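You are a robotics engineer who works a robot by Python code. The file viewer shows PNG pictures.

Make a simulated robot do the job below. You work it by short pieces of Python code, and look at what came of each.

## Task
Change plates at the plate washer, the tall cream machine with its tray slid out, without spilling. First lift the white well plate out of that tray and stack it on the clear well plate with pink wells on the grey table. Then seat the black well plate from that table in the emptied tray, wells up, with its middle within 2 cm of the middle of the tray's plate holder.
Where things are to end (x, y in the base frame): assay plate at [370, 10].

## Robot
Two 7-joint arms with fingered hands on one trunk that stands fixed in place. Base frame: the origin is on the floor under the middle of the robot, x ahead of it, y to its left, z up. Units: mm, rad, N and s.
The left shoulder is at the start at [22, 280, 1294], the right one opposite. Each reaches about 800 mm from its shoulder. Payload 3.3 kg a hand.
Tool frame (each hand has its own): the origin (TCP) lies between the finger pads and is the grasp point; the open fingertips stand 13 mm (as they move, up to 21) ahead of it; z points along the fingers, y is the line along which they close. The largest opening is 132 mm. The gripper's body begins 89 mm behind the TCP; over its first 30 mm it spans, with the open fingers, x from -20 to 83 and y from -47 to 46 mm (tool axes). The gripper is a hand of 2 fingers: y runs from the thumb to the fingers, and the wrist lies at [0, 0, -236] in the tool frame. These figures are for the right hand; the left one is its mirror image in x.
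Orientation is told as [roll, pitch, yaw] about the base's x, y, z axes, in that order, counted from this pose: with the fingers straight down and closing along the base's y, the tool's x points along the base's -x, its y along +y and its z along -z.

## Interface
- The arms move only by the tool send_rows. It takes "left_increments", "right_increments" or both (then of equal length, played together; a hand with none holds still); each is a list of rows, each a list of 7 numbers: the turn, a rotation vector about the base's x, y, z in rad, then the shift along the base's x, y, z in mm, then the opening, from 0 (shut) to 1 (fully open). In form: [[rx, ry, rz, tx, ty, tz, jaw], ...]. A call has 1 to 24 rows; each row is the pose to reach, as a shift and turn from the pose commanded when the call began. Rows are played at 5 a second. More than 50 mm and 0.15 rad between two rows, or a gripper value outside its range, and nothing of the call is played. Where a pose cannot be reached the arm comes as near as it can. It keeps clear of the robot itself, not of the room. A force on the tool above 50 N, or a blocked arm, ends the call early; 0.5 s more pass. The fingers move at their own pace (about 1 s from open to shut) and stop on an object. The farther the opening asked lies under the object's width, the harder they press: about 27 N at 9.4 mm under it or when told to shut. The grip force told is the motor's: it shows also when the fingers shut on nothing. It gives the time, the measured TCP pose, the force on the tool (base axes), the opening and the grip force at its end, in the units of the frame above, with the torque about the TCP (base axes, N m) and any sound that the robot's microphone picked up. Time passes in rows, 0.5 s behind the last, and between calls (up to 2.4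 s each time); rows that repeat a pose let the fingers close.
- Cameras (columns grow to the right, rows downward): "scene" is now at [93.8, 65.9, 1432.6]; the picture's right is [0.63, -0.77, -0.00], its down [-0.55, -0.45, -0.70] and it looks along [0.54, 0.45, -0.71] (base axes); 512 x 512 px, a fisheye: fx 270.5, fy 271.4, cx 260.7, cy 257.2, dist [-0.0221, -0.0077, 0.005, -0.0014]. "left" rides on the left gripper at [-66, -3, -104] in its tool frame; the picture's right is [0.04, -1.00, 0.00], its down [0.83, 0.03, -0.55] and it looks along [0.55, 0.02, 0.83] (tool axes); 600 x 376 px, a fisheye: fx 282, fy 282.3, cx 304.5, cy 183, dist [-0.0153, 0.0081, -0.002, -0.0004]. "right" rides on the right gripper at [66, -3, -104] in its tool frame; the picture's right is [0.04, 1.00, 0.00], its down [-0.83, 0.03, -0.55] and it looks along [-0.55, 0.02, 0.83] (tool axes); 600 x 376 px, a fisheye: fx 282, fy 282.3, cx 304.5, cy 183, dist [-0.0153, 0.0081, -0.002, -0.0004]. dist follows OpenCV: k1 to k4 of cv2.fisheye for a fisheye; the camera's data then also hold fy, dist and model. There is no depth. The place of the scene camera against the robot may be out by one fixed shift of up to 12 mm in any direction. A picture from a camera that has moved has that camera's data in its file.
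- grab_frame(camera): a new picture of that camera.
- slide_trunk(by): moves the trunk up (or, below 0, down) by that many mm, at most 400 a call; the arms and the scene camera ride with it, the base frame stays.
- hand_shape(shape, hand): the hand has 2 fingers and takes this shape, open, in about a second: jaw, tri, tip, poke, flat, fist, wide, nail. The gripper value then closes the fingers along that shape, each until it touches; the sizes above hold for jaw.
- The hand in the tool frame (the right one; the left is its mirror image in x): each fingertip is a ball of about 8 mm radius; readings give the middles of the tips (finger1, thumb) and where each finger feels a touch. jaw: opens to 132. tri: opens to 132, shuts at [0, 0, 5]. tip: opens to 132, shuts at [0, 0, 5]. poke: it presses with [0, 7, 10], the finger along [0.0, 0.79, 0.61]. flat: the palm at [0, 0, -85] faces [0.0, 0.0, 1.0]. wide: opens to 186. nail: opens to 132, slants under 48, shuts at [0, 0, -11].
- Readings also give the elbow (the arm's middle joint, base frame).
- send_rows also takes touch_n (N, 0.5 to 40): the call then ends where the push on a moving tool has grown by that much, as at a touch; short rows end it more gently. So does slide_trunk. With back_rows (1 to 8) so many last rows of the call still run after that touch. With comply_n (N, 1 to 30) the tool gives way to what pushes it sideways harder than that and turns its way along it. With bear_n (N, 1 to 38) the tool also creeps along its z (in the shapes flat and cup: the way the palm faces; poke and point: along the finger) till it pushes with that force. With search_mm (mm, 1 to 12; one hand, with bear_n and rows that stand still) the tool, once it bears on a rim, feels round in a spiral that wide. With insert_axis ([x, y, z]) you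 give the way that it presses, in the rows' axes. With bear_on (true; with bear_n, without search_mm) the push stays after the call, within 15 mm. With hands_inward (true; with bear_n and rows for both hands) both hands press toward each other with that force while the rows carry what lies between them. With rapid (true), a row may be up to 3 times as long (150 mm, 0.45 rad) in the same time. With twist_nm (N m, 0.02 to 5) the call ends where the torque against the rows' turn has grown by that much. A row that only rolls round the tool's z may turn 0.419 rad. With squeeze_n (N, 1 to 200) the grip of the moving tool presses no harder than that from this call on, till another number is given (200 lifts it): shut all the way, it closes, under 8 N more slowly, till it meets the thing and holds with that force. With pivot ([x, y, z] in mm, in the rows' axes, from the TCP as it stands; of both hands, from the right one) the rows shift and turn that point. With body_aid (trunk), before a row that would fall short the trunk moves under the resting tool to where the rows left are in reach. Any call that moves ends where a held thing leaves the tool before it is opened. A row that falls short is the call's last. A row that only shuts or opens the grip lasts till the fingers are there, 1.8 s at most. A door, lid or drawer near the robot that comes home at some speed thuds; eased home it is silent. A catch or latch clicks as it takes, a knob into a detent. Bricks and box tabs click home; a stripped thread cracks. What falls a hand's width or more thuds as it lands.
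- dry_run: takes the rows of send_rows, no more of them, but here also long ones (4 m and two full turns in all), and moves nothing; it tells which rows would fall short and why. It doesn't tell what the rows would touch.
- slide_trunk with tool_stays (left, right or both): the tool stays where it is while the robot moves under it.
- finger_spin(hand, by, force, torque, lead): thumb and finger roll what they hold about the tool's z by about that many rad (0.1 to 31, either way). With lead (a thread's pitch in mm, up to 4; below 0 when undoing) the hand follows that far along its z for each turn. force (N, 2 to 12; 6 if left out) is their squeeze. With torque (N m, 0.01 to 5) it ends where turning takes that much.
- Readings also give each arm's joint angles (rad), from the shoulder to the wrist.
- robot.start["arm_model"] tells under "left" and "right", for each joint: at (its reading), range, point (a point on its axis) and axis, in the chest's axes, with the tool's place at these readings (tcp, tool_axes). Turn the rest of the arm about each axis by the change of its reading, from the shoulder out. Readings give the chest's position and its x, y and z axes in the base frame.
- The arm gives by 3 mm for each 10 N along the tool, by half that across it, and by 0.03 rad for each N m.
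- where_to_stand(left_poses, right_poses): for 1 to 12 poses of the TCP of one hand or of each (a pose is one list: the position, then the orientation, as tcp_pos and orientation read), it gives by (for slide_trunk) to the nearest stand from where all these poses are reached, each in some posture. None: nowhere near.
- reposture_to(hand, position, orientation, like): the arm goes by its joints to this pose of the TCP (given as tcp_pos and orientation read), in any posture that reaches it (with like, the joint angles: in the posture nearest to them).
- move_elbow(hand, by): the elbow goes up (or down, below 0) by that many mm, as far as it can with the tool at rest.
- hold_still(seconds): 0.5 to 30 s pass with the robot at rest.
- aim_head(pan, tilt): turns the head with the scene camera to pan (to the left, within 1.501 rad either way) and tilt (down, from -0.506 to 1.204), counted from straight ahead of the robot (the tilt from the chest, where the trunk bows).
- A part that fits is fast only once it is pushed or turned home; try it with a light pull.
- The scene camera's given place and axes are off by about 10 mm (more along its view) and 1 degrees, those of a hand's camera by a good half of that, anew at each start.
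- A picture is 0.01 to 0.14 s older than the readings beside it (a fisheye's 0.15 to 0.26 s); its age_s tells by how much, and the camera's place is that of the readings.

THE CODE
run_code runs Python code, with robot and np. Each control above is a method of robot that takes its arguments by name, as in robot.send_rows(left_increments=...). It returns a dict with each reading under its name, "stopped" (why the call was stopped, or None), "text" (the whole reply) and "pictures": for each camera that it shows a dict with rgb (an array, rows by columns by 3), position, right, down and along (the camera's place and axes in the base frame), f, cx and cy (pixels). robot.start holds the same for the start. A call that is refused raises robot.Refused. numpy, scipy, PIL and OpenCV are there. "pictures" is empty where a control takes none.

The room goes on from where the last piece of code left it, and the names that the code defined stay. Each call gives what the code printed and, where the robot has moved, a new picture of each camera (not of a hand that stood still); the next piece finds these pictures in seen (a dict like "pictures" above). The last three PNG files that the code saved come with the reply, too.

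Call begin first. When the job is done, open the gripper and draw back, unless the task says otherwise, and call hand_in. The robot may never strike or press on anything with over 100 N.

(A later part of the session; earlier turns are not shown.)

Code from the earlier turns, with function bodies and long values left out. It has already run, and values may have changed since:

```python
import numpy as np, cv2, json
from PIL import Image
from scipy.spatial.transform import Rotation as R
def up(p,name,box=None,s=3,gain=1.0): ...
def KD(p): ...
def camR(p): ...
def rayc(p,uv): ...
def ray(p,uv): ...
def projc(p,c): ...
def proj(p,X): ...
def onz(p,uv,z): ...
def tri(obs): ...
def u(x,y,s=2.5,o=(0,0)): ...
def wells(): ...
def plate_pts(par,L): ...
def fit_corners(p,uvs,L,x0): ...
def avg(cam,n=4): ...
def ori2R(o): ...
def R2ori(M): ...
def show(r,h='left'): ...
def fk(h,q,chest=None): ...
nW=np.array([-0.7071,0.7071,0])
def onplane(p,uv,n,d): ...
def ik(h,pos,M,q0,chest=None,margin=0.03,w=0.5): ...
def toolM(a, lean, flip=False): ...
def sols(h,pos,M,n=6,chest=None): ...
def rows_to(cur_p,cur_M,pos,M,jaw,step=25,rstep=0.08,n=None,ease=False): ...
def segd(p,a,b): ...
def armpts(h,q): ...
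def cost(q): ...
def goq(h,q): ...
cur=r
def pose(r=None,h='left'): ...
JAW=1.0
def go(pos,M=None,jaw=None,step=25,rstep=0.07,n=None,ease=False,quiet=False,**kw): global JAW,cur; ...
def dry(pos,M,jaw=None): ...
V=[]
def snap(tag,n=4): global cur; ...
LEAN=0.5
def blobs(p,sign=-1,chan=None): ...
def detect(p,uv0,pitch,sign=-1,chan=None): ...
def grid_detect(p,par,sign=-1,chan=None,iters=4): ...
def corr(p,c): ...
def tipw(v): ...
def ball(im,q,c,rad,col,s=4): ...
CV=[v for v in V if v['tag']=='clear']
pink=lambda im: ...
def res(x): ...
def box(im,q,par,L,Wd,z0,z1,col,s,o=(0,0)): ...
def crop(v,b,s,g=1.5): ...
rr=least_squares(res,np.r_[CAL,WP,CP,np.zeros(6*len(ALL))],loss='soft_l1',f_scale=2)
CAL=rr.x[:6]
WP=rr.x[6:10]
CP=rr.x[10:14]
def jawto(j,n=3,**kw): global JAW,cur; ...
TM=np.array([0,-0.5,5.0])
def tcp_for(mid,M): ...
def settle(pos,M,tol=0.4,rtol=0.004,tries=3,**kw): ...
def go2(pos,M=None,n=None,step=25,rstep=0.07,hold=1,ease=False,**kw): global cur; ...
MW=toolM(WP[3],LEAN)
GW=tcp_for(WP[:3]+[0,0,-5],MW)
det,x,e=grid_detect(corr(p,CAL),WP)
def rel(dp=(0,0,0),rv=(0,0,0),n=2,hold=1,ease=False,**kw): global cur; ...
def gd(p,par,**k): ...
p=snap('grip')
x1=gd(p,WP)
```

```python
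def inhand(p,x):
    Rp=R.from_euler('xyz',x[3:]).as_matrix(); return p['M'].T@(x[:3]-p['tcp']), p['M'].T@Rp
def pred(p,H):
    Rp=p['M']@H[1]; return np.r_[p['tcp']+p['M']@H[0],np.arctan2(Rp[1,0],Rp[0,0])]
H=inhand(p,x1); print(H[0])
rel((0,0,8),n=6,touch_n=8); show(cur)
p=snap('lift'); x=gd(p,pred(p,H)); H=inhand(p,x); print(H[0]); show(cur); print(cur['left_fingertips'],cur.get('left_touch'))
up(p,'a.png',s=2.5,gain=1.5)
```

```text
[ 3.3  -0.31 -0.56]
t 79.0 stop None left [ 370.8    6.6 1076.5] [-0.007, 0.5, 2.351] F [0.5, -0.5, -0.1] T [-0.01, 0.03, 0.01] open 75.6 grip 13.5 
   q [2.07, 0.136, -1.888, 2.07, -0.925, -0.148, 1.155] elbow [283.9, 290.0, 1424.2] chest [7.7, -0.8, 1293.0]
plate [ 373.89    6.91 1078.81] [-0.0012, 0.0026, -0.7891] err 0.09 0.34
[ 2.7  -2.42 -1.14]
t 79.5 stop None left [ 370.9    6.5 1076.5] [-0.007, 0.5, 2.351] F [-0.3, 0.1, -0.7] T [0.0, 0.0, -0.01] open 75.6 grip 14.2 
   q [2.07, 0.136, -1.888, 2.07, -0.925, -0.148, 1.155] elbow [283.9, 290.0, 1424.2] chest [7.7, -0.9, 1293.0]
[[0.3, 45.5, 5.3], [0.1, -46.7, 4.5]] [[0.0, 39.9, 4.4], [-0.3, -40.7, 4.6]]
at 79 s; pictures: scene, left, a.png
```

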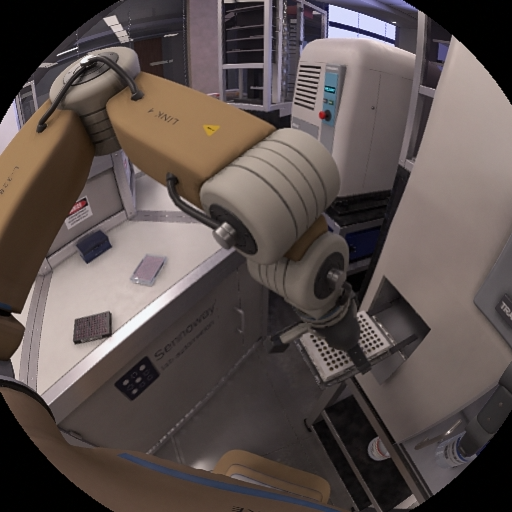

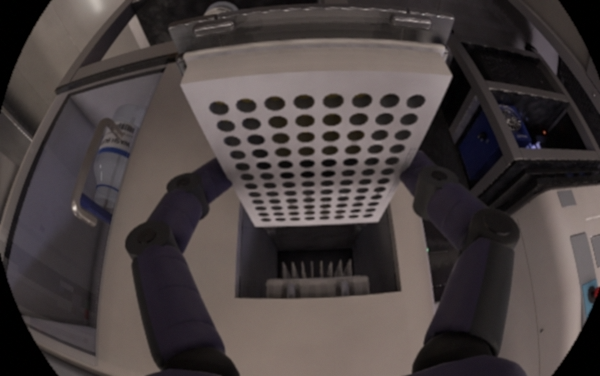

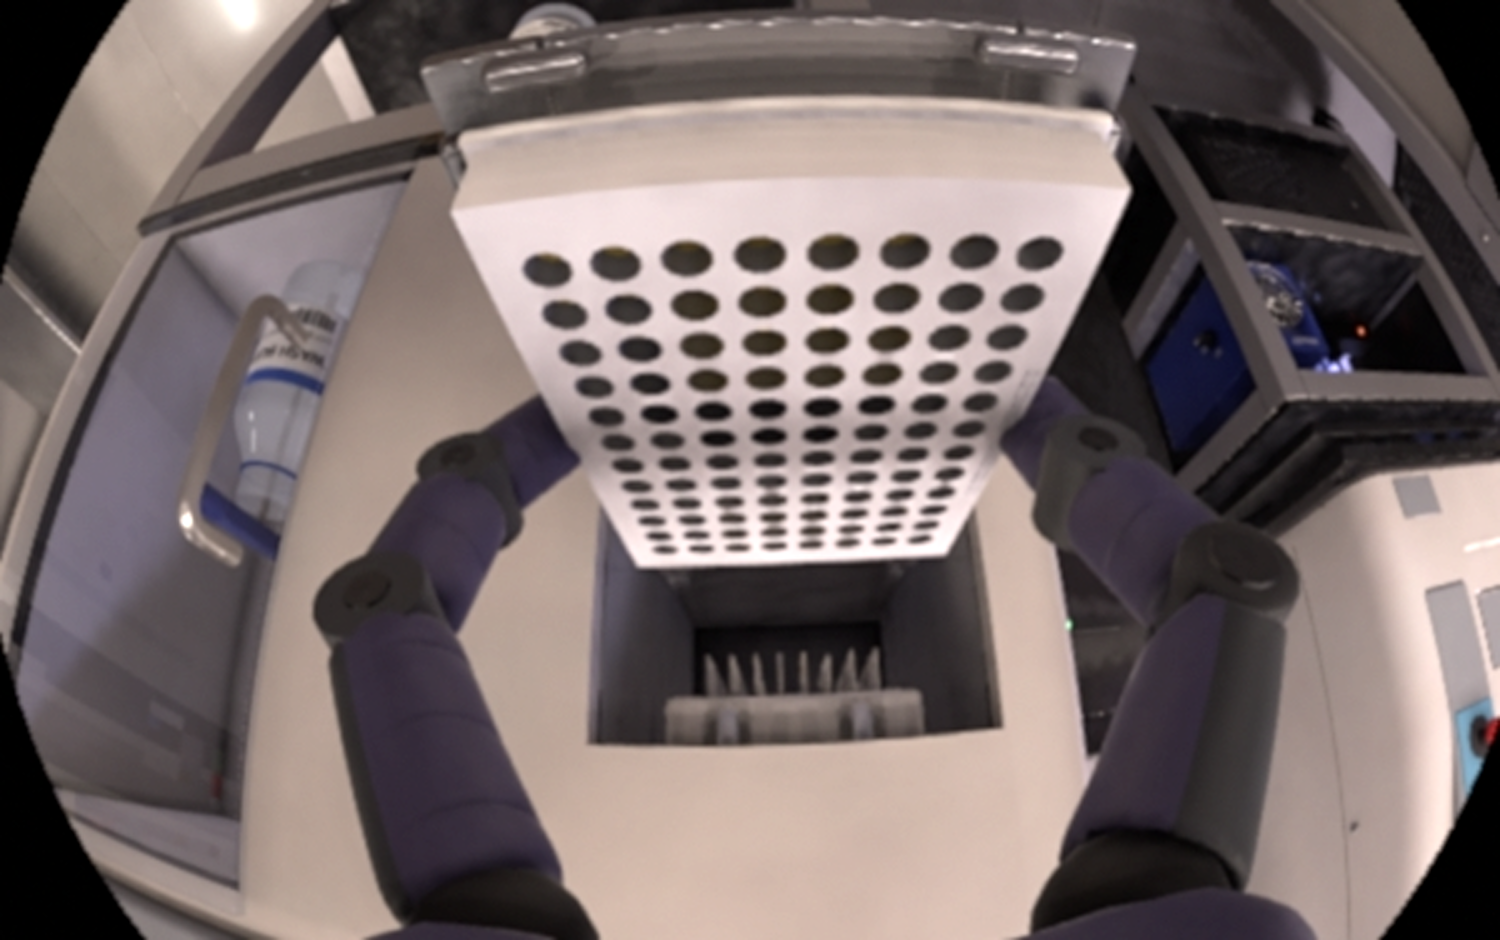

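```python
for v in V:
    print(v['tag'],v['M'].T@(v['position']-v['tcp']),np.round(R.from_matrix(v['M'].T@camR(v)).as_rotvec(),4).tolist())
rel((-12,12,50),n=10,ease=True); show(cur)
p=snap('lift'); x=gd(p,pred(p,H)); H=inhand(p,x); print(H[0])
up(p,'a.png',s=2.5,gain=1.5)
```

```text
clear [ -65.75   -2.05 -104.  ] [-0.4669, 0.4474, -1.4839]
clear [ -67.61   -2.19 -104.97] [-0.4637, 0.4486, -1.4826]
clear [ -66.33   -0.68 -103.22] [-0.4647, 0.447, -1.4807]
clear [ -67.32   -1.52 -103.67] [-0.4672, 0.4459, -1.4842]
clear [ -69.56   -0.9  -103.82] [-0.4605, 0.4463, -1.4849]
white [ -66.17   -2.07 -104.26] [-0.4651, 0.4474, -1.4835]
white [ -66.37   -0.91 -103.34] [-0.4647, 0.4483, -1.4831]
white [ -66.36   -1.3  -103.21] [-0.4654, 0.4492, -1.4829]
white [ -66.32   -1.65 -103.3 ] [-0.4638, 0.4449, -1.4842]
white [ -68.85   -1.28 -104.9 ] [-0.4656, 0.4481, -1.4822]
white [ -67.52   -0.35 -103.59] [-0.465, 0.4499, -1.4809]
fing [ -67.69   -0.73 -103.56] [-0.468, 0.4487, -1.4815]
white2 [ -66.32   -1.87 -103.53] [-0.4652, 0.4447, -1.481]
white2 [ -67.6    -1.39 -103.24] [-0.4666, 0.4493, -1.4828]
pre [ -65.77   -1.68 -102.47] [-0.4654, 0.4496, -1.4837]
grip [ -65.84   -1.3  -103.63] [-0.4675, 0.4475, -1.4836]
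lift [ -66.28   -2.86 -104.34] [-0.4649, 0.4478, -1.4821]
t 81.7 stop None left [ 357.6   20.4 1126.5] [-0.007, 0.502, 2.351] F [0.0, 0.1, -0.9] T [-0.01, -0.05, -0.03] open 75.6 grip 14.5 
   q [2.206, 0.204, -1.812, 2.14, -0.96, -0.012, 1.215] elbow [258.6, 312.2, 1457.6] chest [7.5, -0.7, 1293.2]
plate [ 359.71   19.5  1127.97] [-0.0029, 0.0033, -0.7914] err 0.09 0.34
[ 2.49 -1.02 -0.42]
at 82 s; pictures: scene, left, a.png
```

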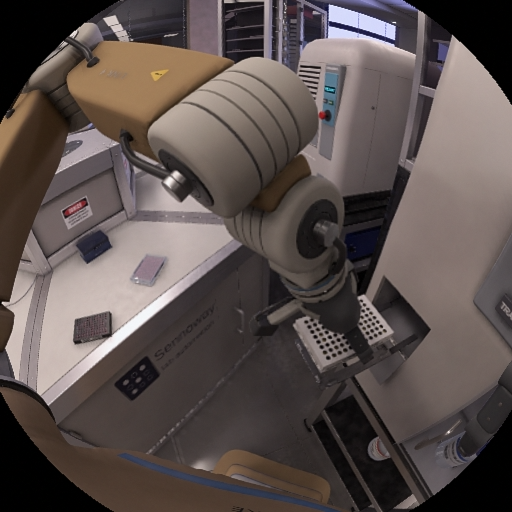

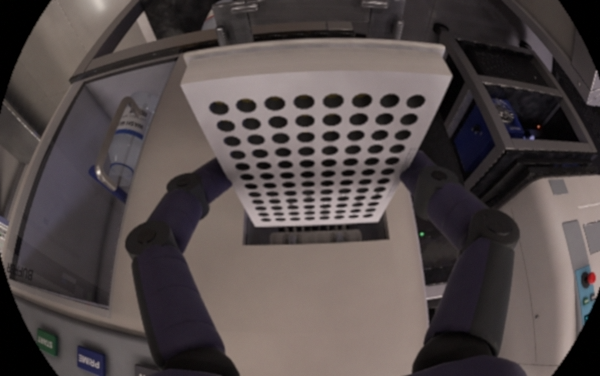

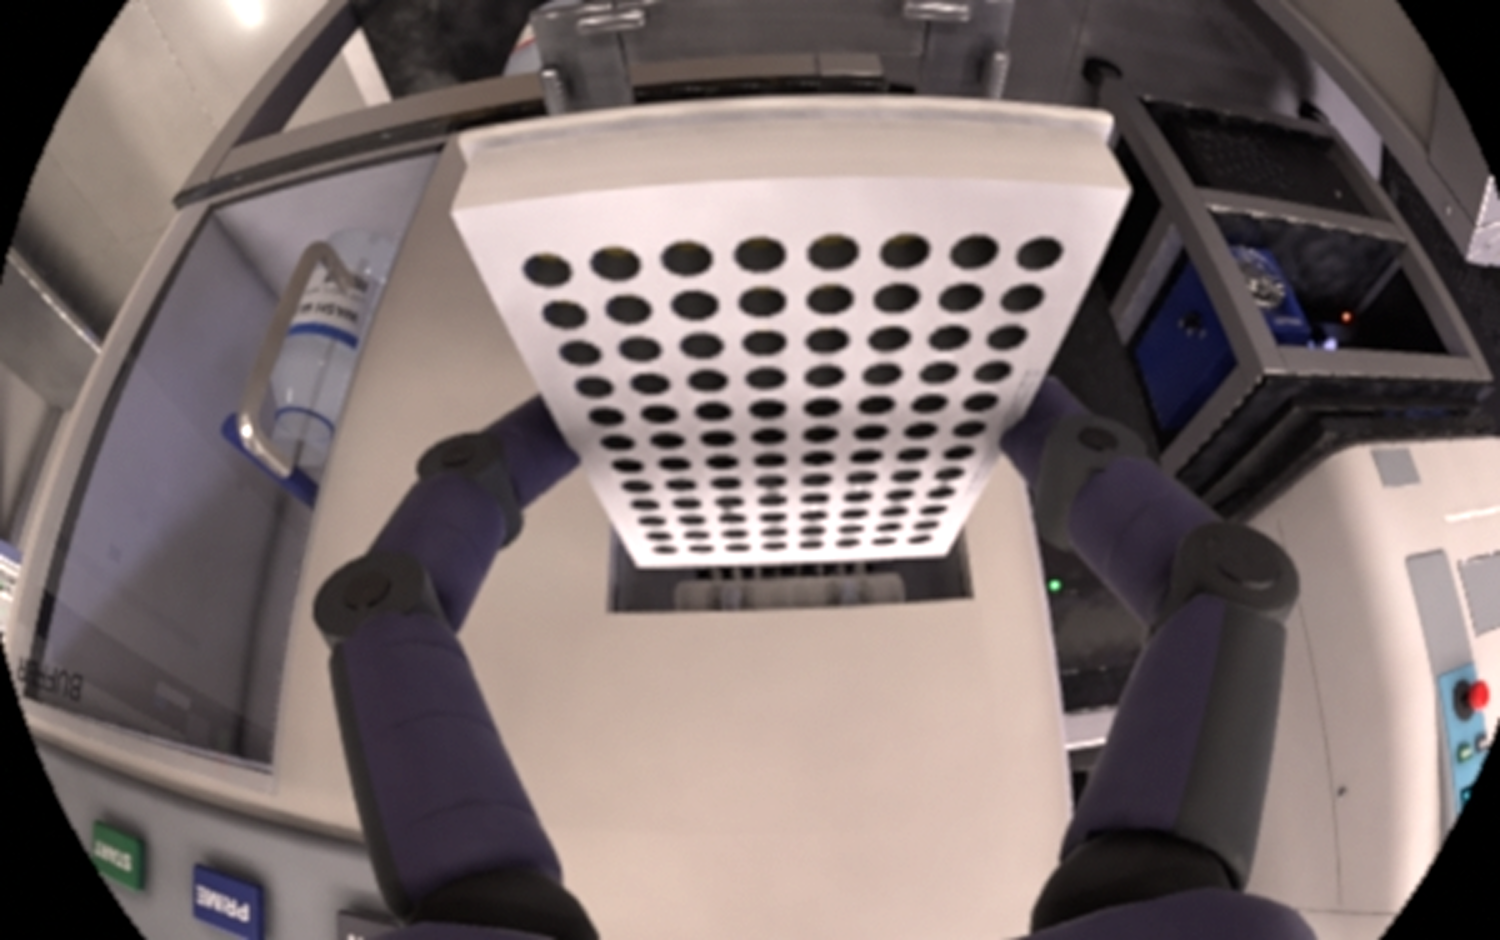

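```python
def carry(dst,dyaw,n=22,check=True):
    p,Mc=pose(); dp=np.array(dst,float)-p
    ts=0.5-0.5*np.cos(np.pi*np.arange(1,n+1)/n)
    rows=[[0,0,dyaw*t]+list(dp*t)+[JAW] for t in ts]
    t=robot.dry_run(left_increments=rows)['text']
    if 'every row is in reach' not in t: print('DRY',t); return False
    rel(dp,(0,0,dyaw),n=n,ease=True); show(cur); return not cur['stopped']
ok=carry([405,260,1110],0.45)
p=snap('carry'); x=gd(p,pred(p,H)); print(inhand(p,x)[0])
if ok:
    ok=carry([460,510,1020],0.45)
    p=snap('carry'); x=gd(p,pred(p,H)); print(inhand(p,x)[0])
```

```text
t 87.3 stop None left [ 405.2  260.2 1109.9] [-0.007, 0.497, 2.801] F [-0.5, 0.7, -1.2] T [0.0, -0.01, 0.01] open 75.5 grip 13.9 
   q [2.265, 0.874, -2.028, 2.309, -1.112, -0.066, 1.075] elbow [188.5, 487.5, 1412.8] chest [5.7, 2.4, 1293.9]
plate [ 408.23  261.08 1110.89] [-0.0024, 0.0064, -0.3374] err 0.09 0.35
[ 2.69 -1.93  0.35]
t 92.6 stop None left [ 461.   509.5 1019.5] [-0.008, 0.491, -3.03] F [-0.7, -0.2, -1.1] T [-0.01, -0.01, -0.01] open 75.5 grip 13.6 
   q [2.032, 1.267, -2.164, 1.726, -0.974, -0.161, 0.531] elbow [125.2, 550.6, 1327.6] chest [5.6, 2.5, 1291.9]
plate [ 462.13  511.76 1021.62] [0.0002, 0.0085, 0.1122] err 0.07 0.32
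[ 2.14 -2.34 -1.24]
at 93 s; pictures: scene, left
```

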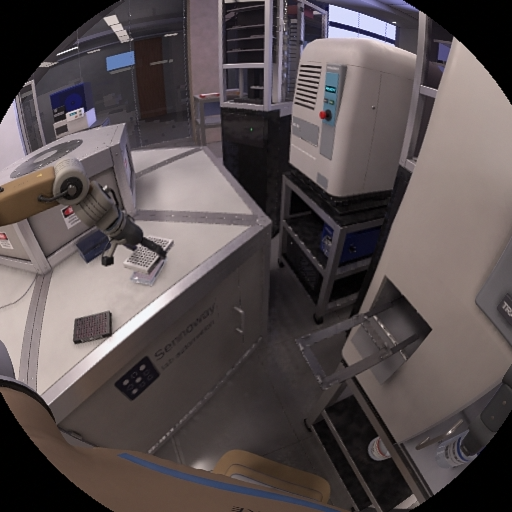

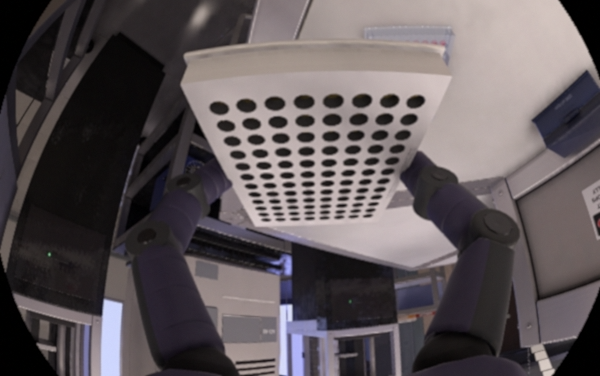

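```python
def edges(im,q,par,s,o,top=0.0):
    box(im,q,par,123.8,81.5,top,top,(255,0,0),s,o); box(im,q,par,127.76,85.48,top-14.35,top-14.35,(0,200,0),s,o)
for nm,i,b in [('a.png',1,(260,30,410,185)),('b.png',2,(235,0,425,180)),('c.png',3,(240,0,425,180))]:
    v=CV[i]; s=7; im=crop(v,b,s,1.0); im=np.clip((im.astype(float)-70)*1.8,0,255).astype(np.uint8); q=corr(corr(v,CAL),rr.x[14+6*(5+i):20+6*(5+i)])
    edges(im,q,CP,s,b[:2],top=2); Image.fromarray(im).save(nm)
```

```text
at 93 s; pictures: a.png, b.png, c.png
```

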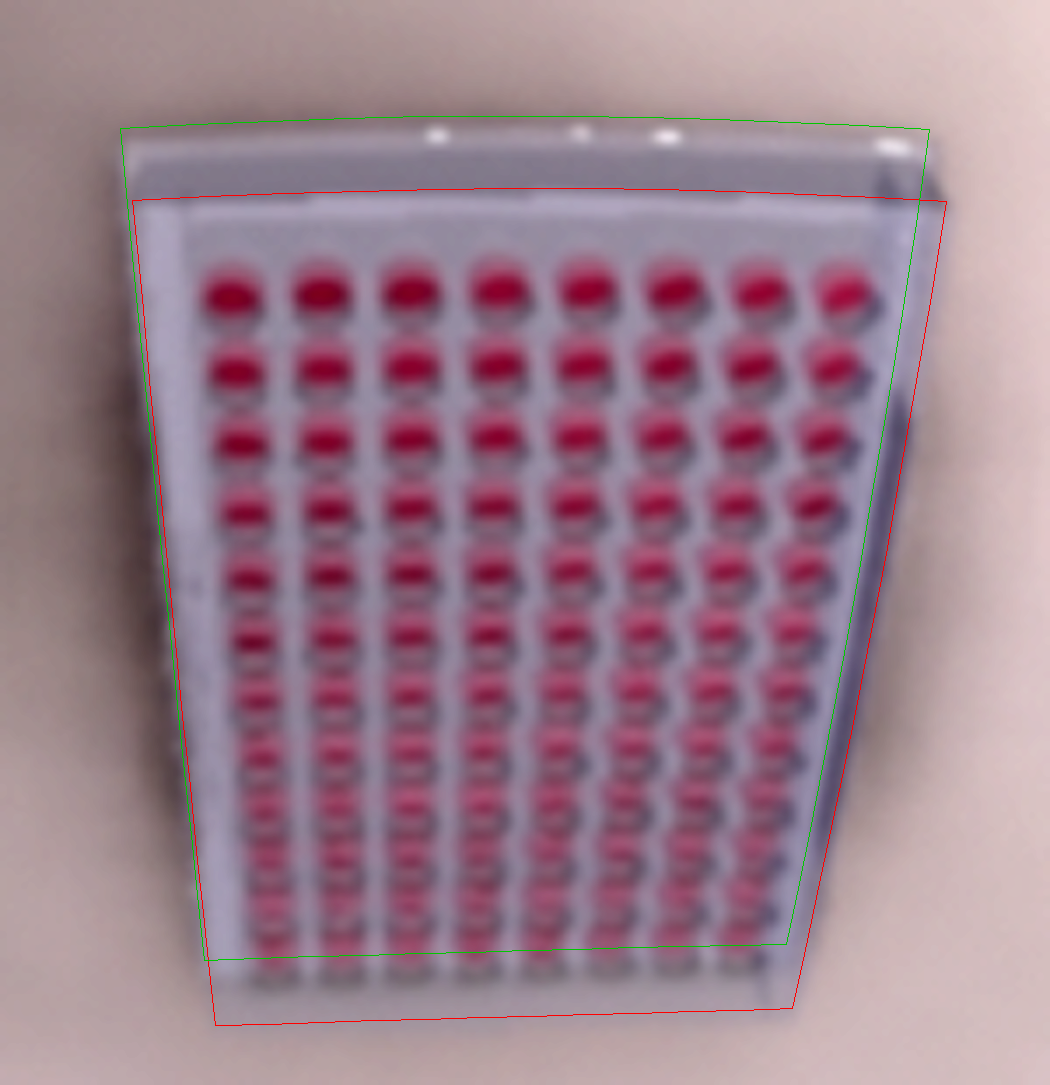

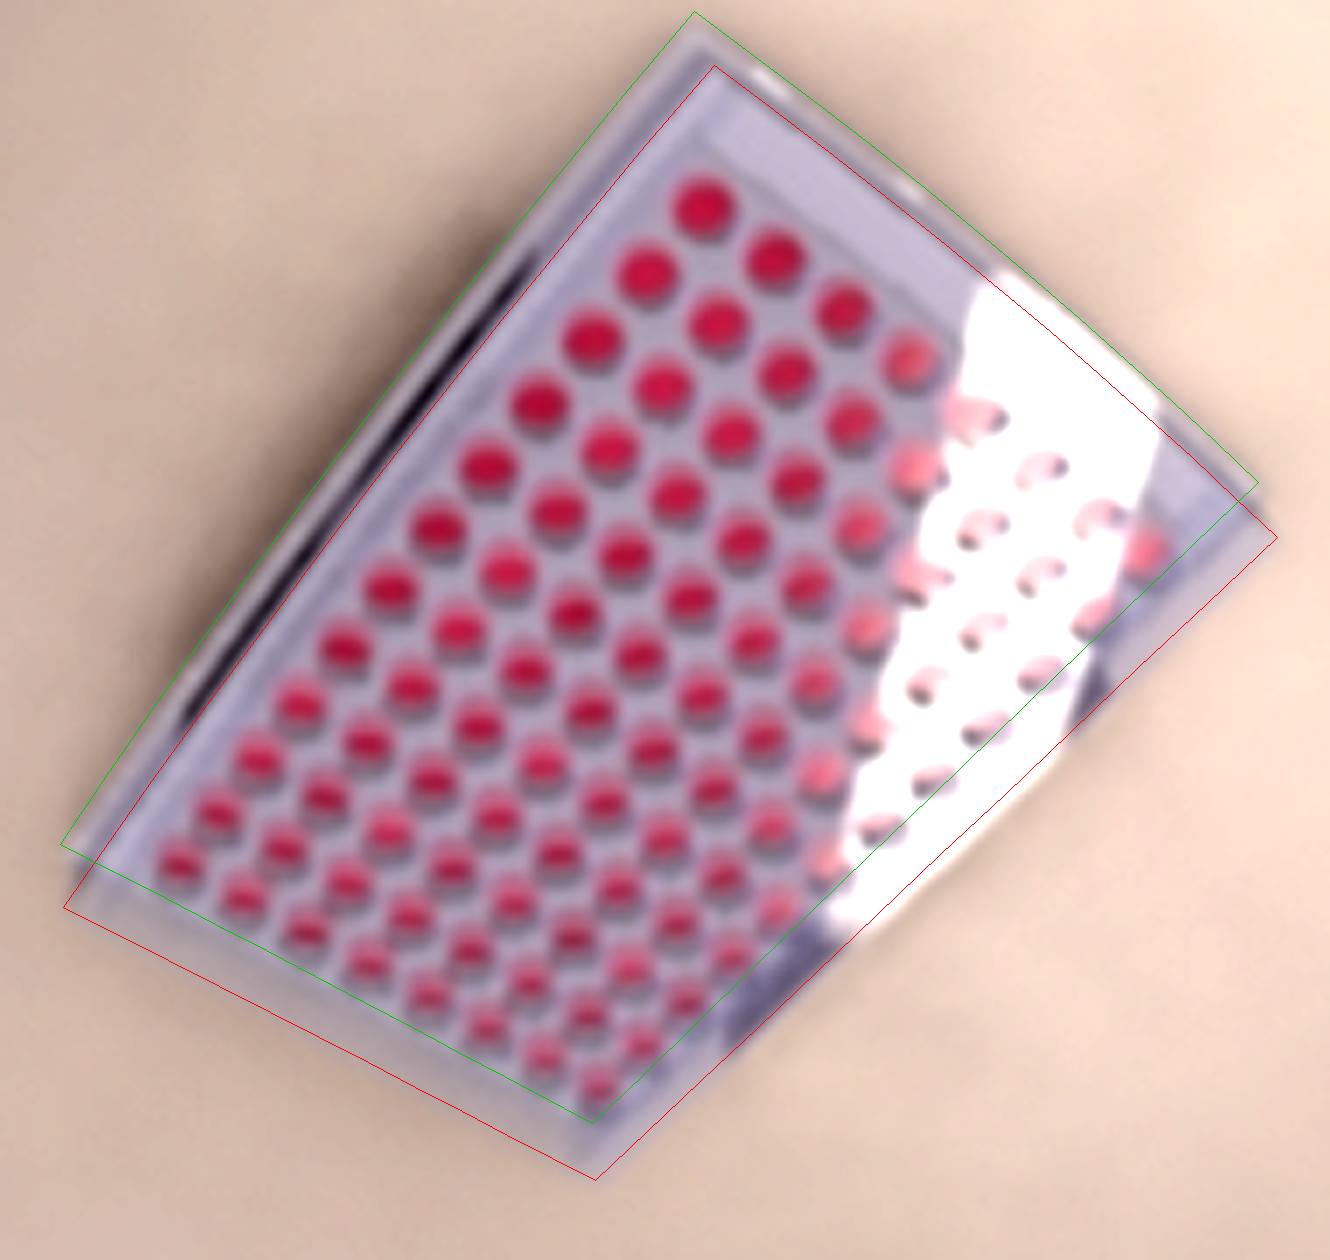

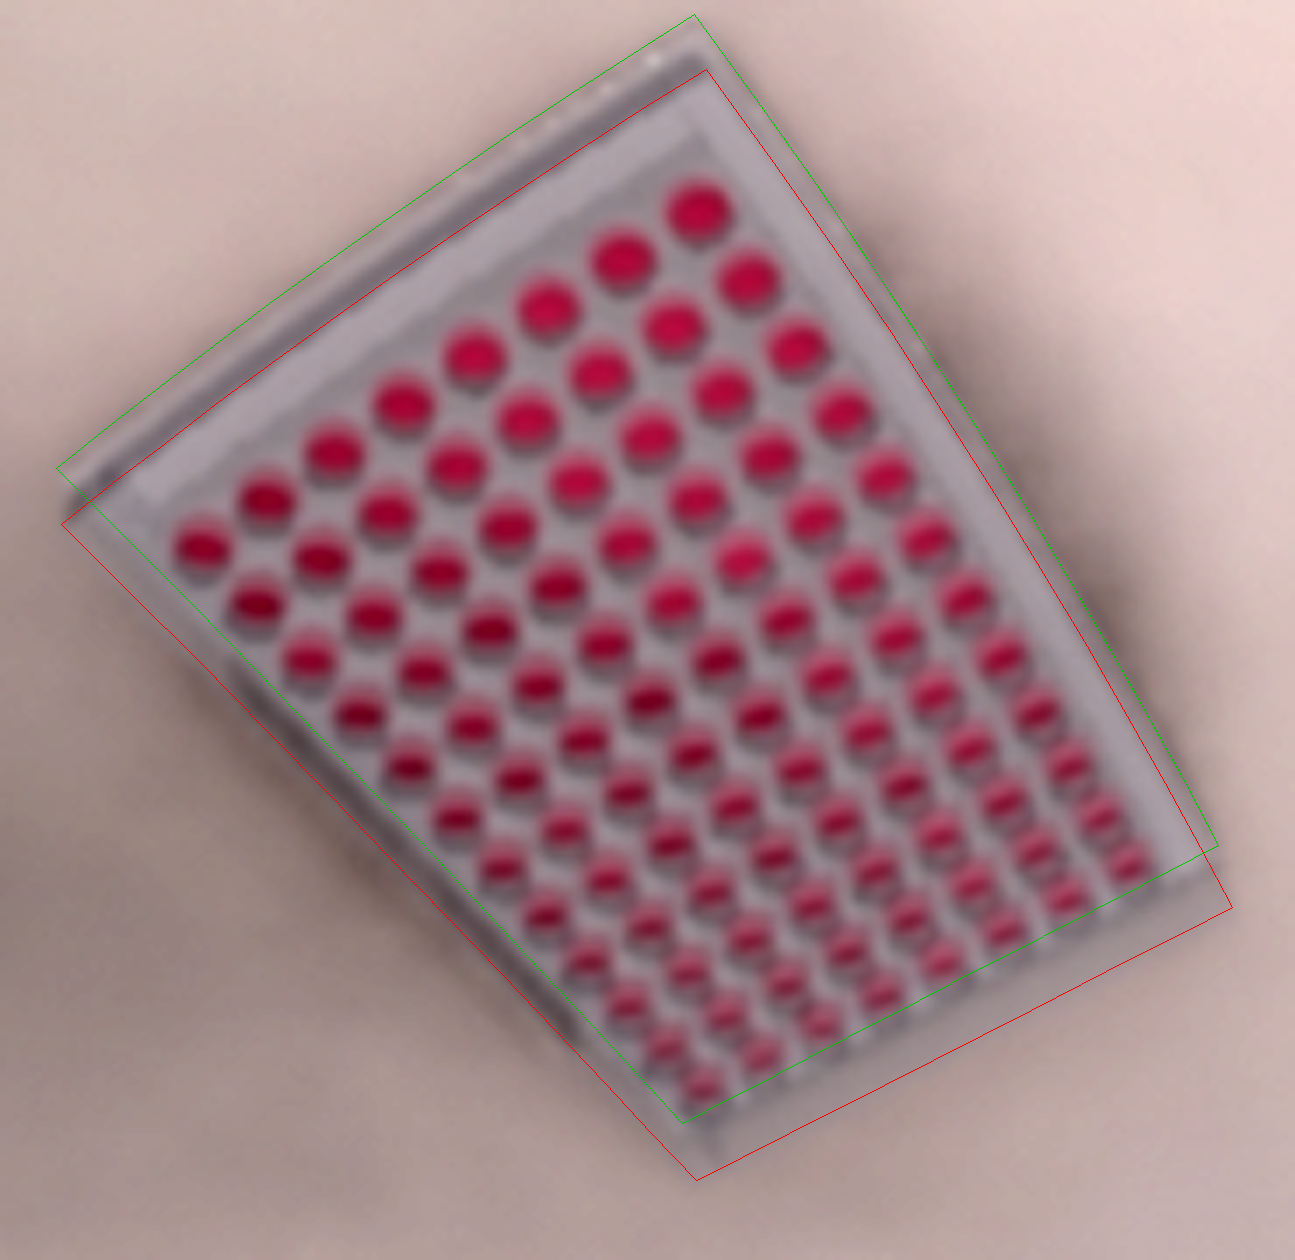

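```python
CT=np.array([CP[0],CP[1],874.0,CP[3]])
tgt=np.array([CT[0],CT[1],CT[2]+14.35+30])
dyaw=CT[3]-x[5]
tcp,_=pose()
off=R.from_rotvec([0,0,dyaw]).apply(x[:3]-tcp)
carry(tgt-off,dyaw,n=18)
p=snap('carry'); x=gd(p,pred(p,H)); print(inhand(p,x)[0]); print('error',x[:3]-tgt,x[5]-CT[3])
def ov(p,par,b,s,nm,g=1.0):
    im=crop(p,b,s,g); edges(im,corr(p,CAL),par,s,b[:2]); Image.fromarray(im).save(nm)
ov(p,CT,(170,0,470,120),5,'a.png',1.2)
```

```text
t 97.1 stop None left [524.  617.7 917.3] [-0.005, 0.498, -2.897] F [0.3, -0.5, -0.5] T [-0.03, -0.04, -0.02] open 75.6 grip 13.8 
   q [1.522, 0.976, -2.122, 0.885, -0.578, 0.175, 0.379] elbow [205.0, 508.5, 1269.0] chest [4.2, 3.5, 1291.9]
plate [525.27 619.54 918.42] [-0.0002, 0.0044, 0.2454] err 0.07 0.22
[ 2.  -1.6 -0.3]
error [0.88 0.48 0.07] 0.004784228992686046
at 98 s; pictures: scene, left, a.png
```

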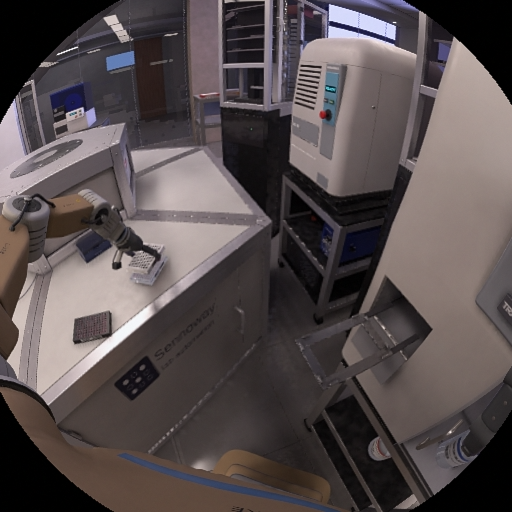

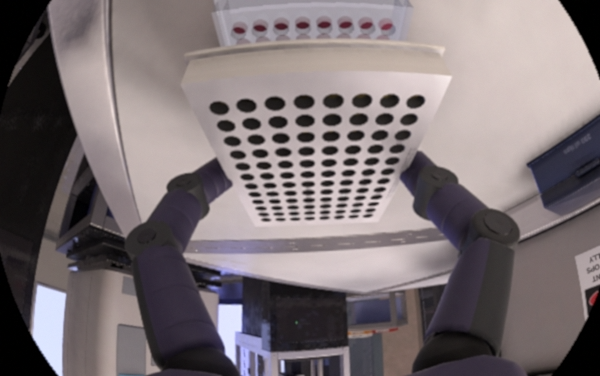

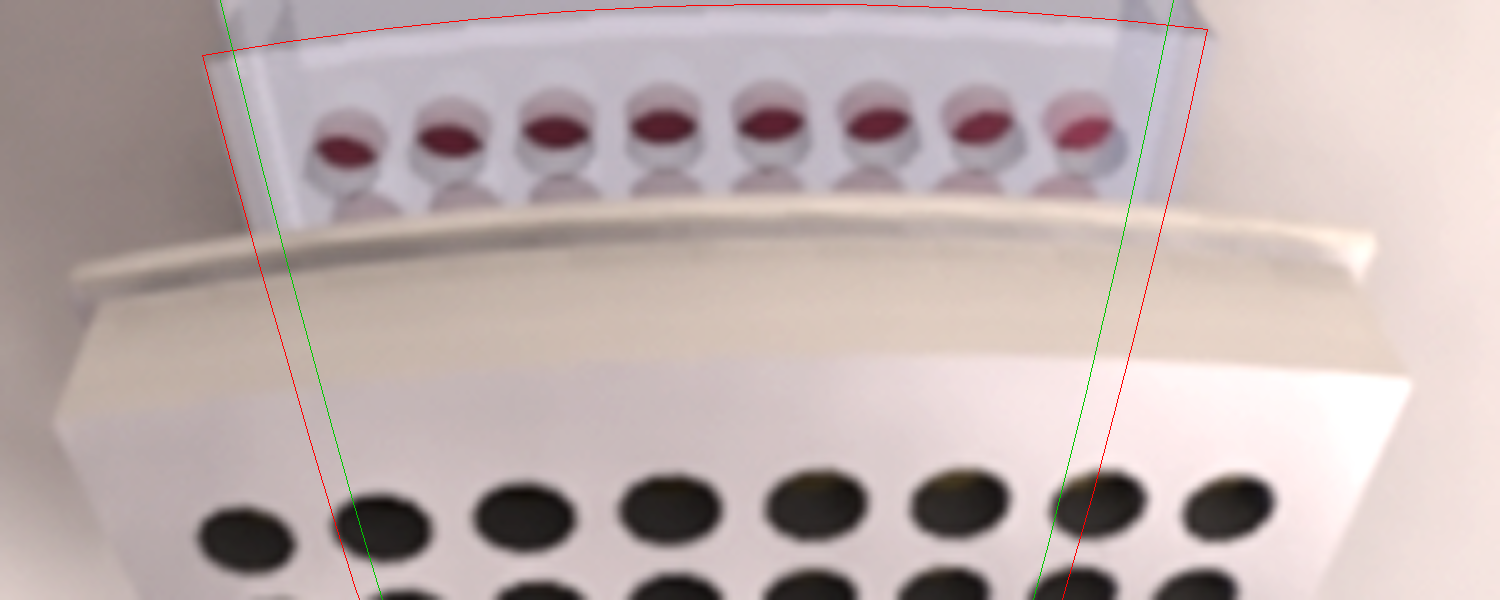

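```python
rel((-0.5,-0.3,-24),(0,0,-0.004),n=8,ease=True); show(cur)
p=snap('carry'); x=gd(p,pred(p,H)); print('error',x[:3]-CT[:3]-[0,0,14.35],x[5]-CT[3])
ov(p,CT,(170,0,470,120),5,'a.png',1.2)
```

```text
t 100.2 stop None left [521.8 617.2 893.1] [-0.006, 0.496, -2.906] F [-0.1, 0.0, -0.9] T [-0.03, 0.03, 0.04] open 75.6 grip 14.6 
   q [1.436, 0.941, -2.11, 0.812, -0.517, 0.204, 0.379] elbow [210.2, 497.8, 1253.5] chest [4.2, 3.6, 1291.9]
plate [524.06 618.46 895.5 ] [-0.0012, 0.0044, 0.235] err 0.07 0.22
error [-0.34 -0.6   7.15] -0.005624321212787775
at 101 s; pictures: scene, left, a.png
```

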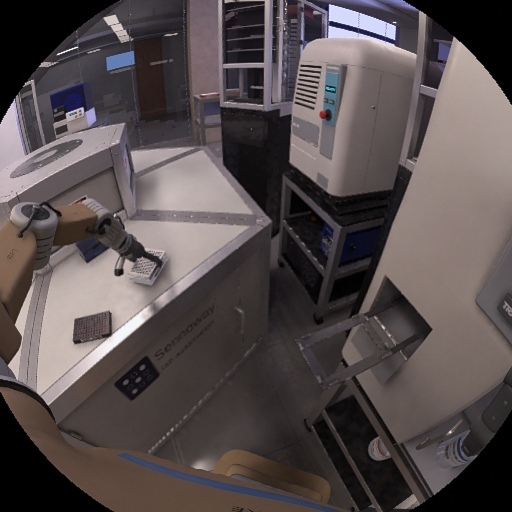

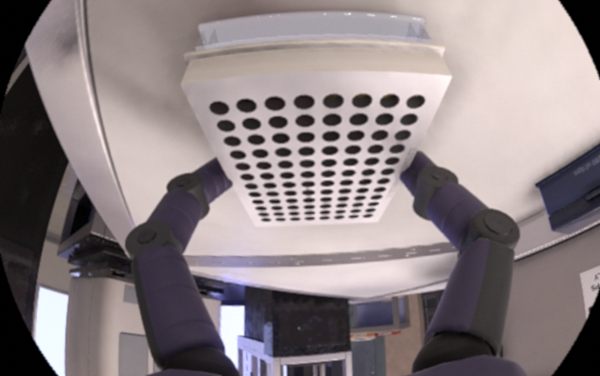

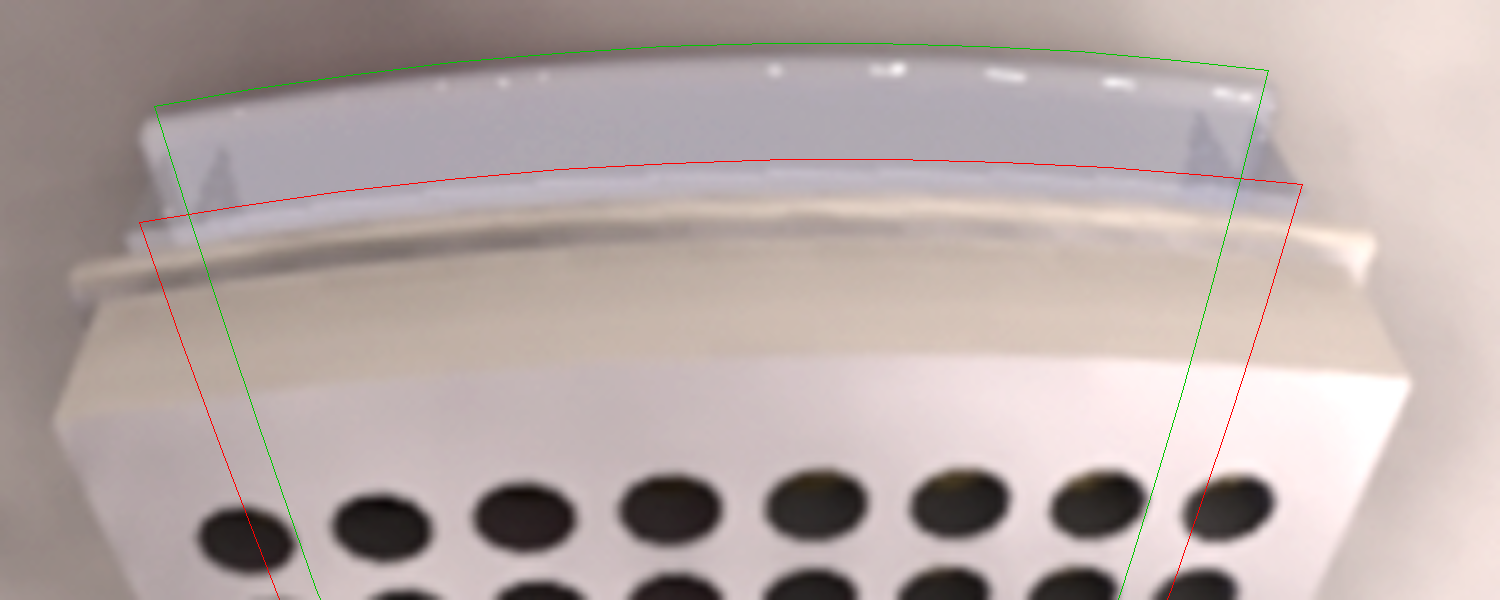

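```python
e=np.array([np.cos(CT[3]),np.sin(CT[3]),0])
rel(e*1.1+[0,0,-3],(0,0,0.002),n=3); show(cur)
rel((0,0,-9),n=12,touch_n=2.0,hold=0); show(cur)
p=snap('placed'); x=gd(p,pred(p,H)); print('error',x[:3]-CT[:3]-[0,0,14.35],x[5]-CT[3]); show(cur); print(cur.get('left_mean force'))
ov(p,CT,(170,0,470,120),5,'a.png',1.2)
```

```text
t 101.5 stop None left [524.1 617.6 890.5] [-0.006, 0.496, -2.906] F [0.8, -0.4, -1.6] T [0.02, 0.02, -0.01] open 75.6 grip 14.0 
   q [1.421, 0.925, -2.108, 0.784, -0.508, 0.216, 0.382] elbow [210.5, 496.2, 1248.1] chest [4.3, 3.5, 1291.9]
   >> stopped in row 6 (left hand): the force on the tool changed by as much as was asked; the commanded pose now lies on the row's line, as far along as the tool got ["stopped in row 6 (left hand): the force on the tool changed by as much as was asked; the commanded pose now lies on the row's line, as far along as the tool got"]
t 103.2 stop stopped in row 6 (left hand): the force on the tool changed by as much as was asked; the commanded pose now lies on the row's line, as far along as the tool got left [523.9 617.5 887.8] [-0.006, 0.496, -2.906] F [-0.3, -0.2, -0.5] T [-0.02, 0.03, 0.0] open 75.3 grip 14.4 
   q [1.415, 0.923, -2.107, 0.78, -0.506, 0.215, 0.38] elbow [212.8, 499.5, 1247.5] chest [4.2, 3.5, 1291.9]
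plate [525.63 618.82 890.17] [-0.002, 0.0007, 0.2368] err 0.07 0.23
error [ 1.23 -0.23  1.82] -0.003802779295076081
t 103.7 stop None left [524.  617.4 887.8] [-0.006, 0.496, -2.906] F [-0.7, 0.5, -1.0] T [0.04, 0.02, -0.01] open 75.3 grip 14.1 
   q [1.415, 0.923, -2.107, 0.78, -0.504, 0.216, 0.38] elbow [212.8, 499.5, 1247.5] chest [4.3, 3.5, 1291.9]
[-0.02, -0.02, -0.29]
at 104 s; pictures: scene, left, a.png
```

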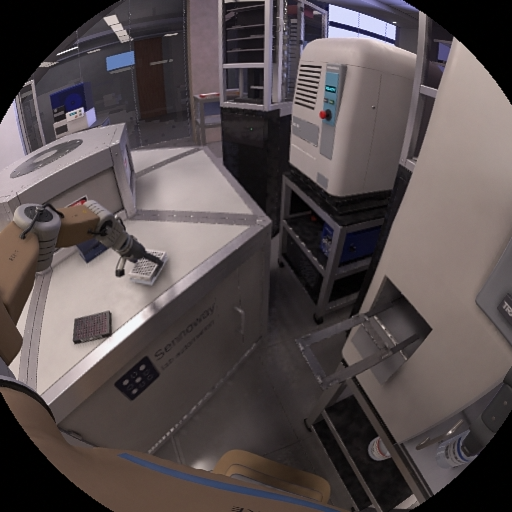

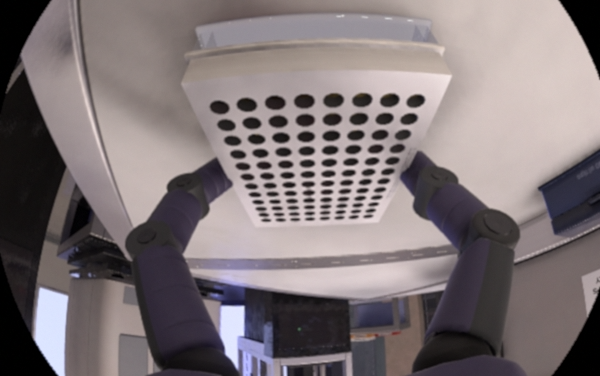

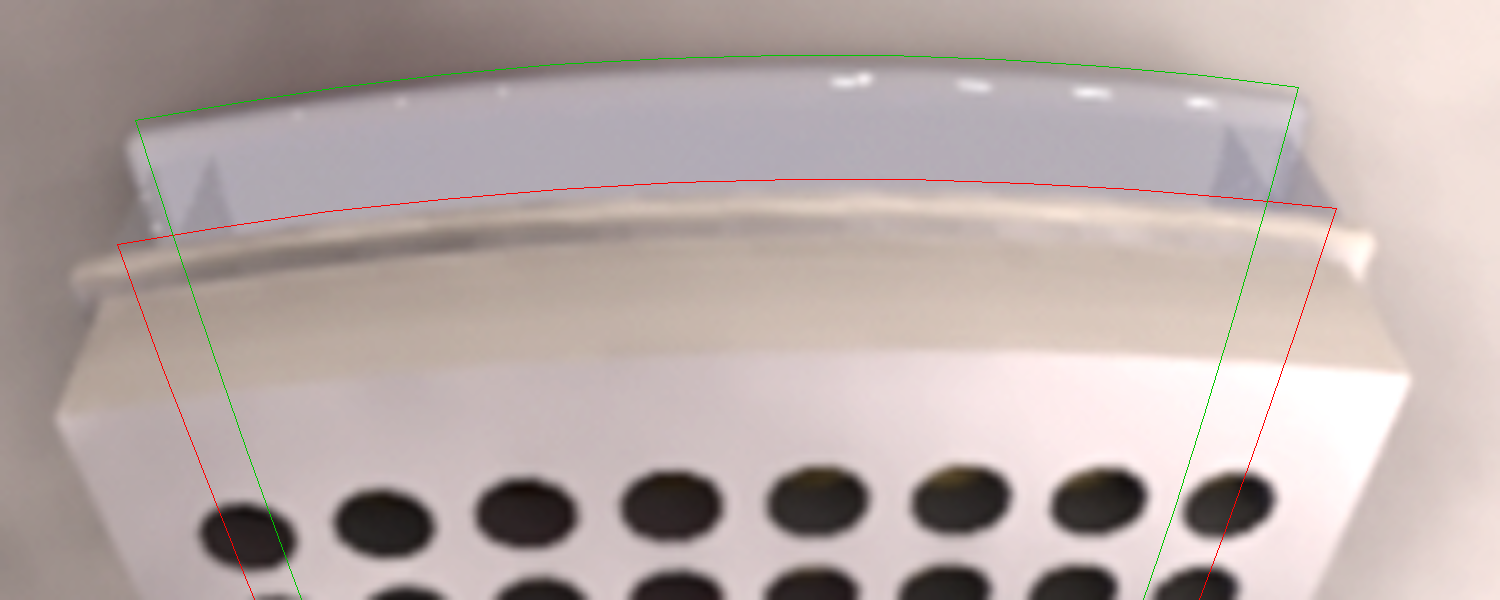

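```python
rel((0,0,-2),n=6,touch_n=3.0,hold=0); 
p=snap('placed'); x=gd(p,pred(p,H)); print('error',x[:3]-CT[:3]-[0,0,14.35],x[5]-CT[3]); show(cur); print(cur.get('left_mean force'),cur['left_touch'])
```

```text
>> stopped in row 6 (left hand): the force on the tool changed by as much as was asked; the commanded pose now lies on the row's line, as far along as the tool got ["stopped in row 6 (left hand): the force on the tool changed by as much as was asked; the commanded pose now lies on the row's line, as far along as the tool got"]
plate [524.37 620.15 890.11] [-0.0012, -0.0023, 0.2357] err 0.06 0.21
error [-0.02  1.09  1.76] -0.004883781031544049
t 105.8 stop None left [523.4 617.6 887.5] [-0.006, 0.496, -2.906] F [-0.1, -0.2, 1.4] T [0.02, -0.01, 0.03] open 75.2 grip 13.0 
   q [1.414, 0.925, -2.105, 0.782, -0.504, 0.215, 0.38] elbow [209.2, 498.8, 1247.7] chest [4.2, 3.2, 1291.9]
[0.36, -0.12, 0.86] [[0.3, 39.6, 5.0], [-0.2, -41.1, 5.6]]
at 106 s; pictures: scene
```

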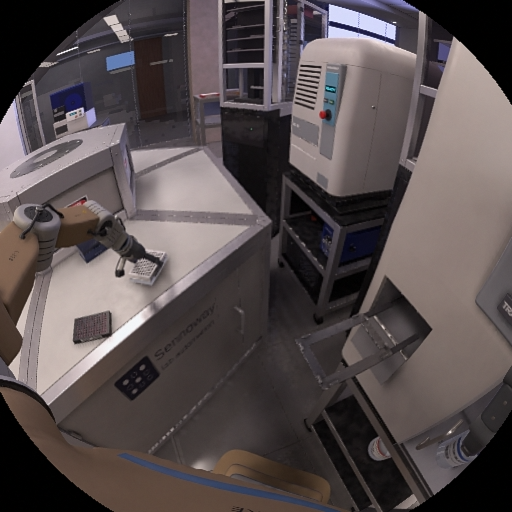

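```python
jawto(0.80,n=8); show(cur); print(cur['left_fingertips'],cur.get('left_touch'))
p=snap('released'); x=gd(p,pred(p,H)); print('error',x[:3]-CT[:3]-[0,0,14.35],x[5]-CT[3])
if cur['left_opening']>95:
    rel(np.array([0,0,55])-e*15,n=8,ease=True); show(cur)
    p=snap('released'); x=gd(p,np.r_[x[:3],x[5]]); print('error',x[:3]-CT[:3]-[0,0,14.35],x[5]-CT[3])
    up(p,'a.png',box=(190,0,440,220),s=5)
WS=np.r_[x[:3],x[5]]
```

```text
t 109.2 stop None left [523.5 617.8 888.5] [-0.005, 0.495, -2.907] F [0.4, 0.0, 0.2] T [-0.02, 0.04, 0.01] open 105.1 grip 0.0 
   q [1.414, 0.925, -2.105, 0.782, -0.504, 0.215, 0.38] elbow [209.2, 498.8, 1247.7] chest [4.2, 3.4, 1291.9]
[[0.7, 60.4, 6.3], [0.5, -61.4, 5.5]] None
plate [524.33 620.47 890.1 ] [-0.0009, -0.0023, 0.2371] err 0.06 0.24
error [-0.06  1.41  1.75] -0.0034708316746625
t 111.5 stop None left [508.7 614.1 943.8] [-0.005, 0.498, -2.907] F [0.3, 0.2, 0.0] T [0.01, 0.01, 0.02] open 105.1 grip 0.1 
   q [1.621, 1.08, -2.087, 1.054, -0.674, 0.089, 0.34] elbow [181.9, 524.7, 1285.9] chest [4.0, 3.5, 1291.9]
plate [524.44 620.34 889.4 ] [-0.0011, 0.0003, 0.2358] err 0.05 0.21
error [0.04 1.28 1.05] -0.004753232801687213
at 112 s; pictures: scene, left, a.png
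```

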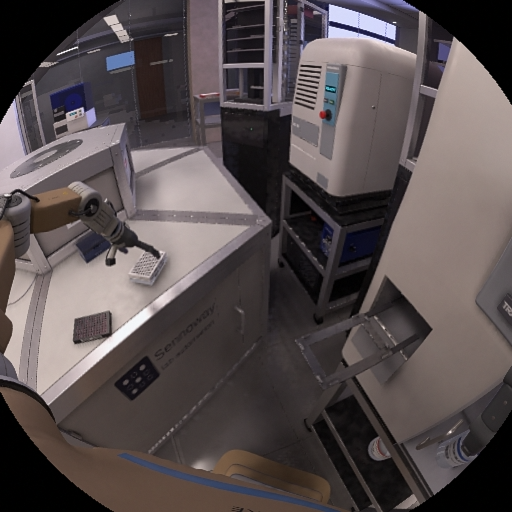

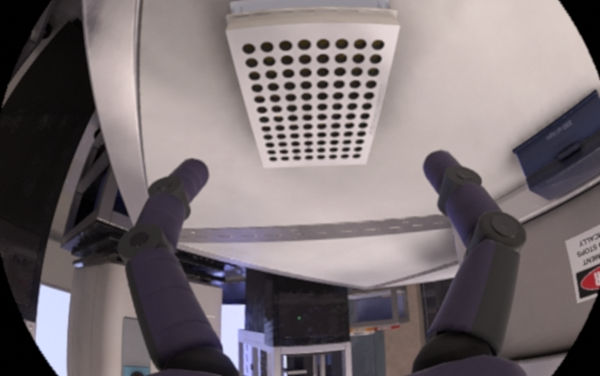

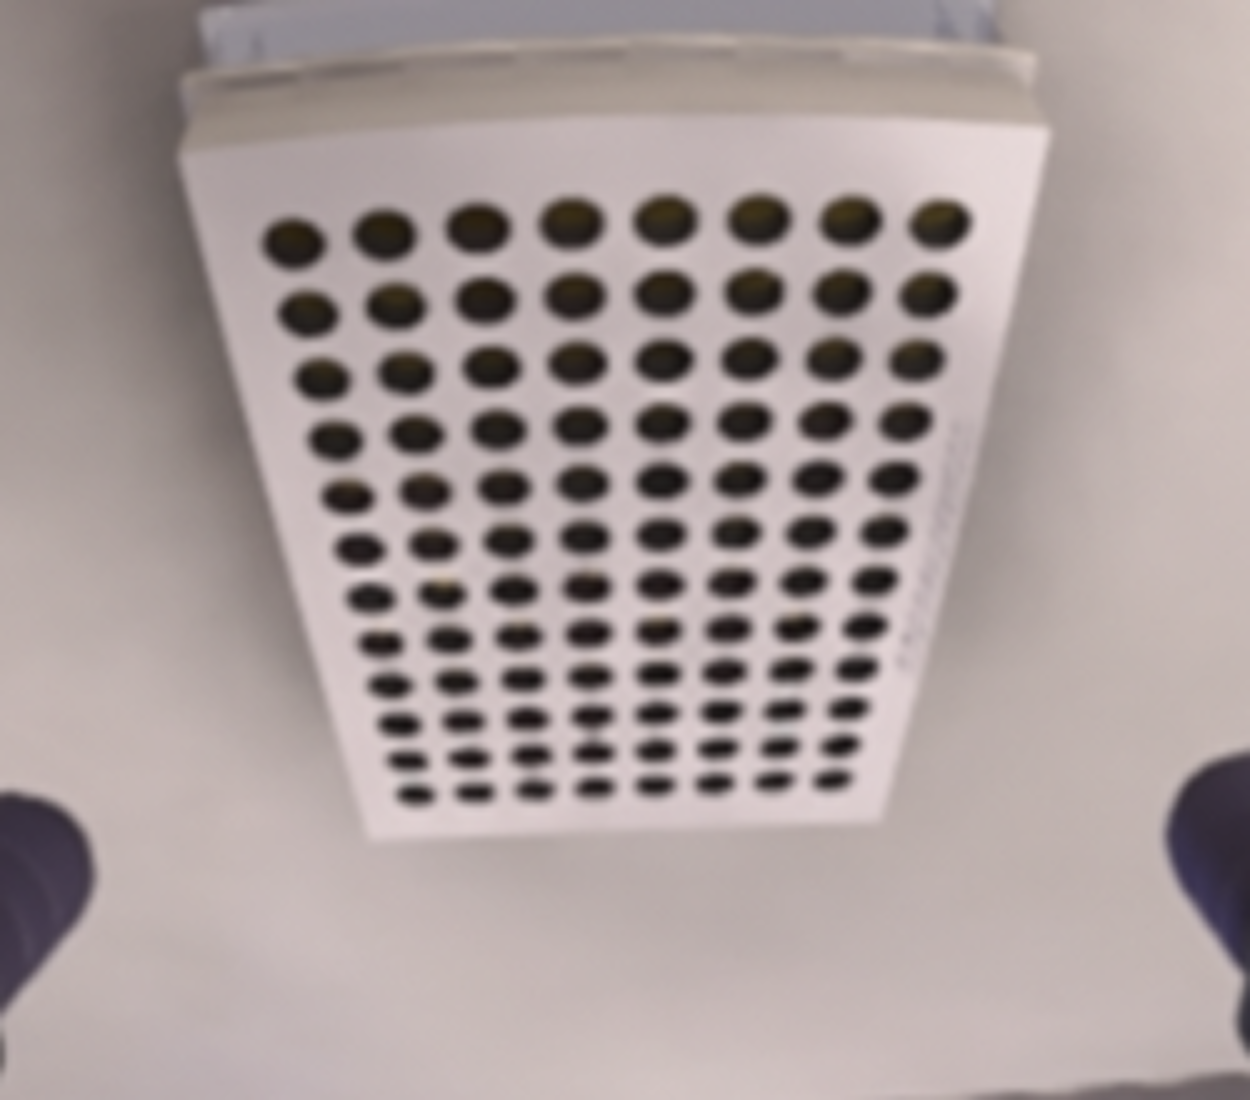

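```python
go2([450,500,1060],toolM(0.1,0.45),step=30)
go2([400,250,1130],toolM(-0.4,0.4),step=30)
go2([345,34,1115],toolM(-0.787,0.3),step=30); show(cur)
T=[snap('tray',6)]; up(T[0],'a.png',box=(190,20,430,260),s=5,gain=2)
go2([375,4,1100],toolM(-0.787,0.15),step=20); show(cur)
T.append(snap('tray',6)); up(T[1],'b.png',box=(180,0,440,260),s=5,gain=2)
```

```text
t 120.0 stop None left [ 345.6   34.8 1114.3] [0.003, 0.3, 2.352] F [0.7, 0.0, -0.3] T [-0.03, 0.02, 0.0] open 105.1 grip 0.0 
   q [2.143, 0.161, -1.733, 2.002, -1.121, 0.206, 1.127] elbow [273.5, 301.7, 1445.7] chest [5.3, -0.6, 1290.9]
t 121.7 stop None left [ 374.5    3.3 1102. ] [0.001, 0.15, 2.351] F [-0.4, 0.1, 0.6] T [-0.02, 0.01, -0.01] open 105.1 grip 0.0 
   q [2.115, -0.07, -1.827, 1.574, -1.162, 0.415, 0.915] elbow [274.0, 233.7, 1433.5] chest [5.4, -0.9, 1290.9]
at 122 s; pictures: scene, left, a.png, b.png
```

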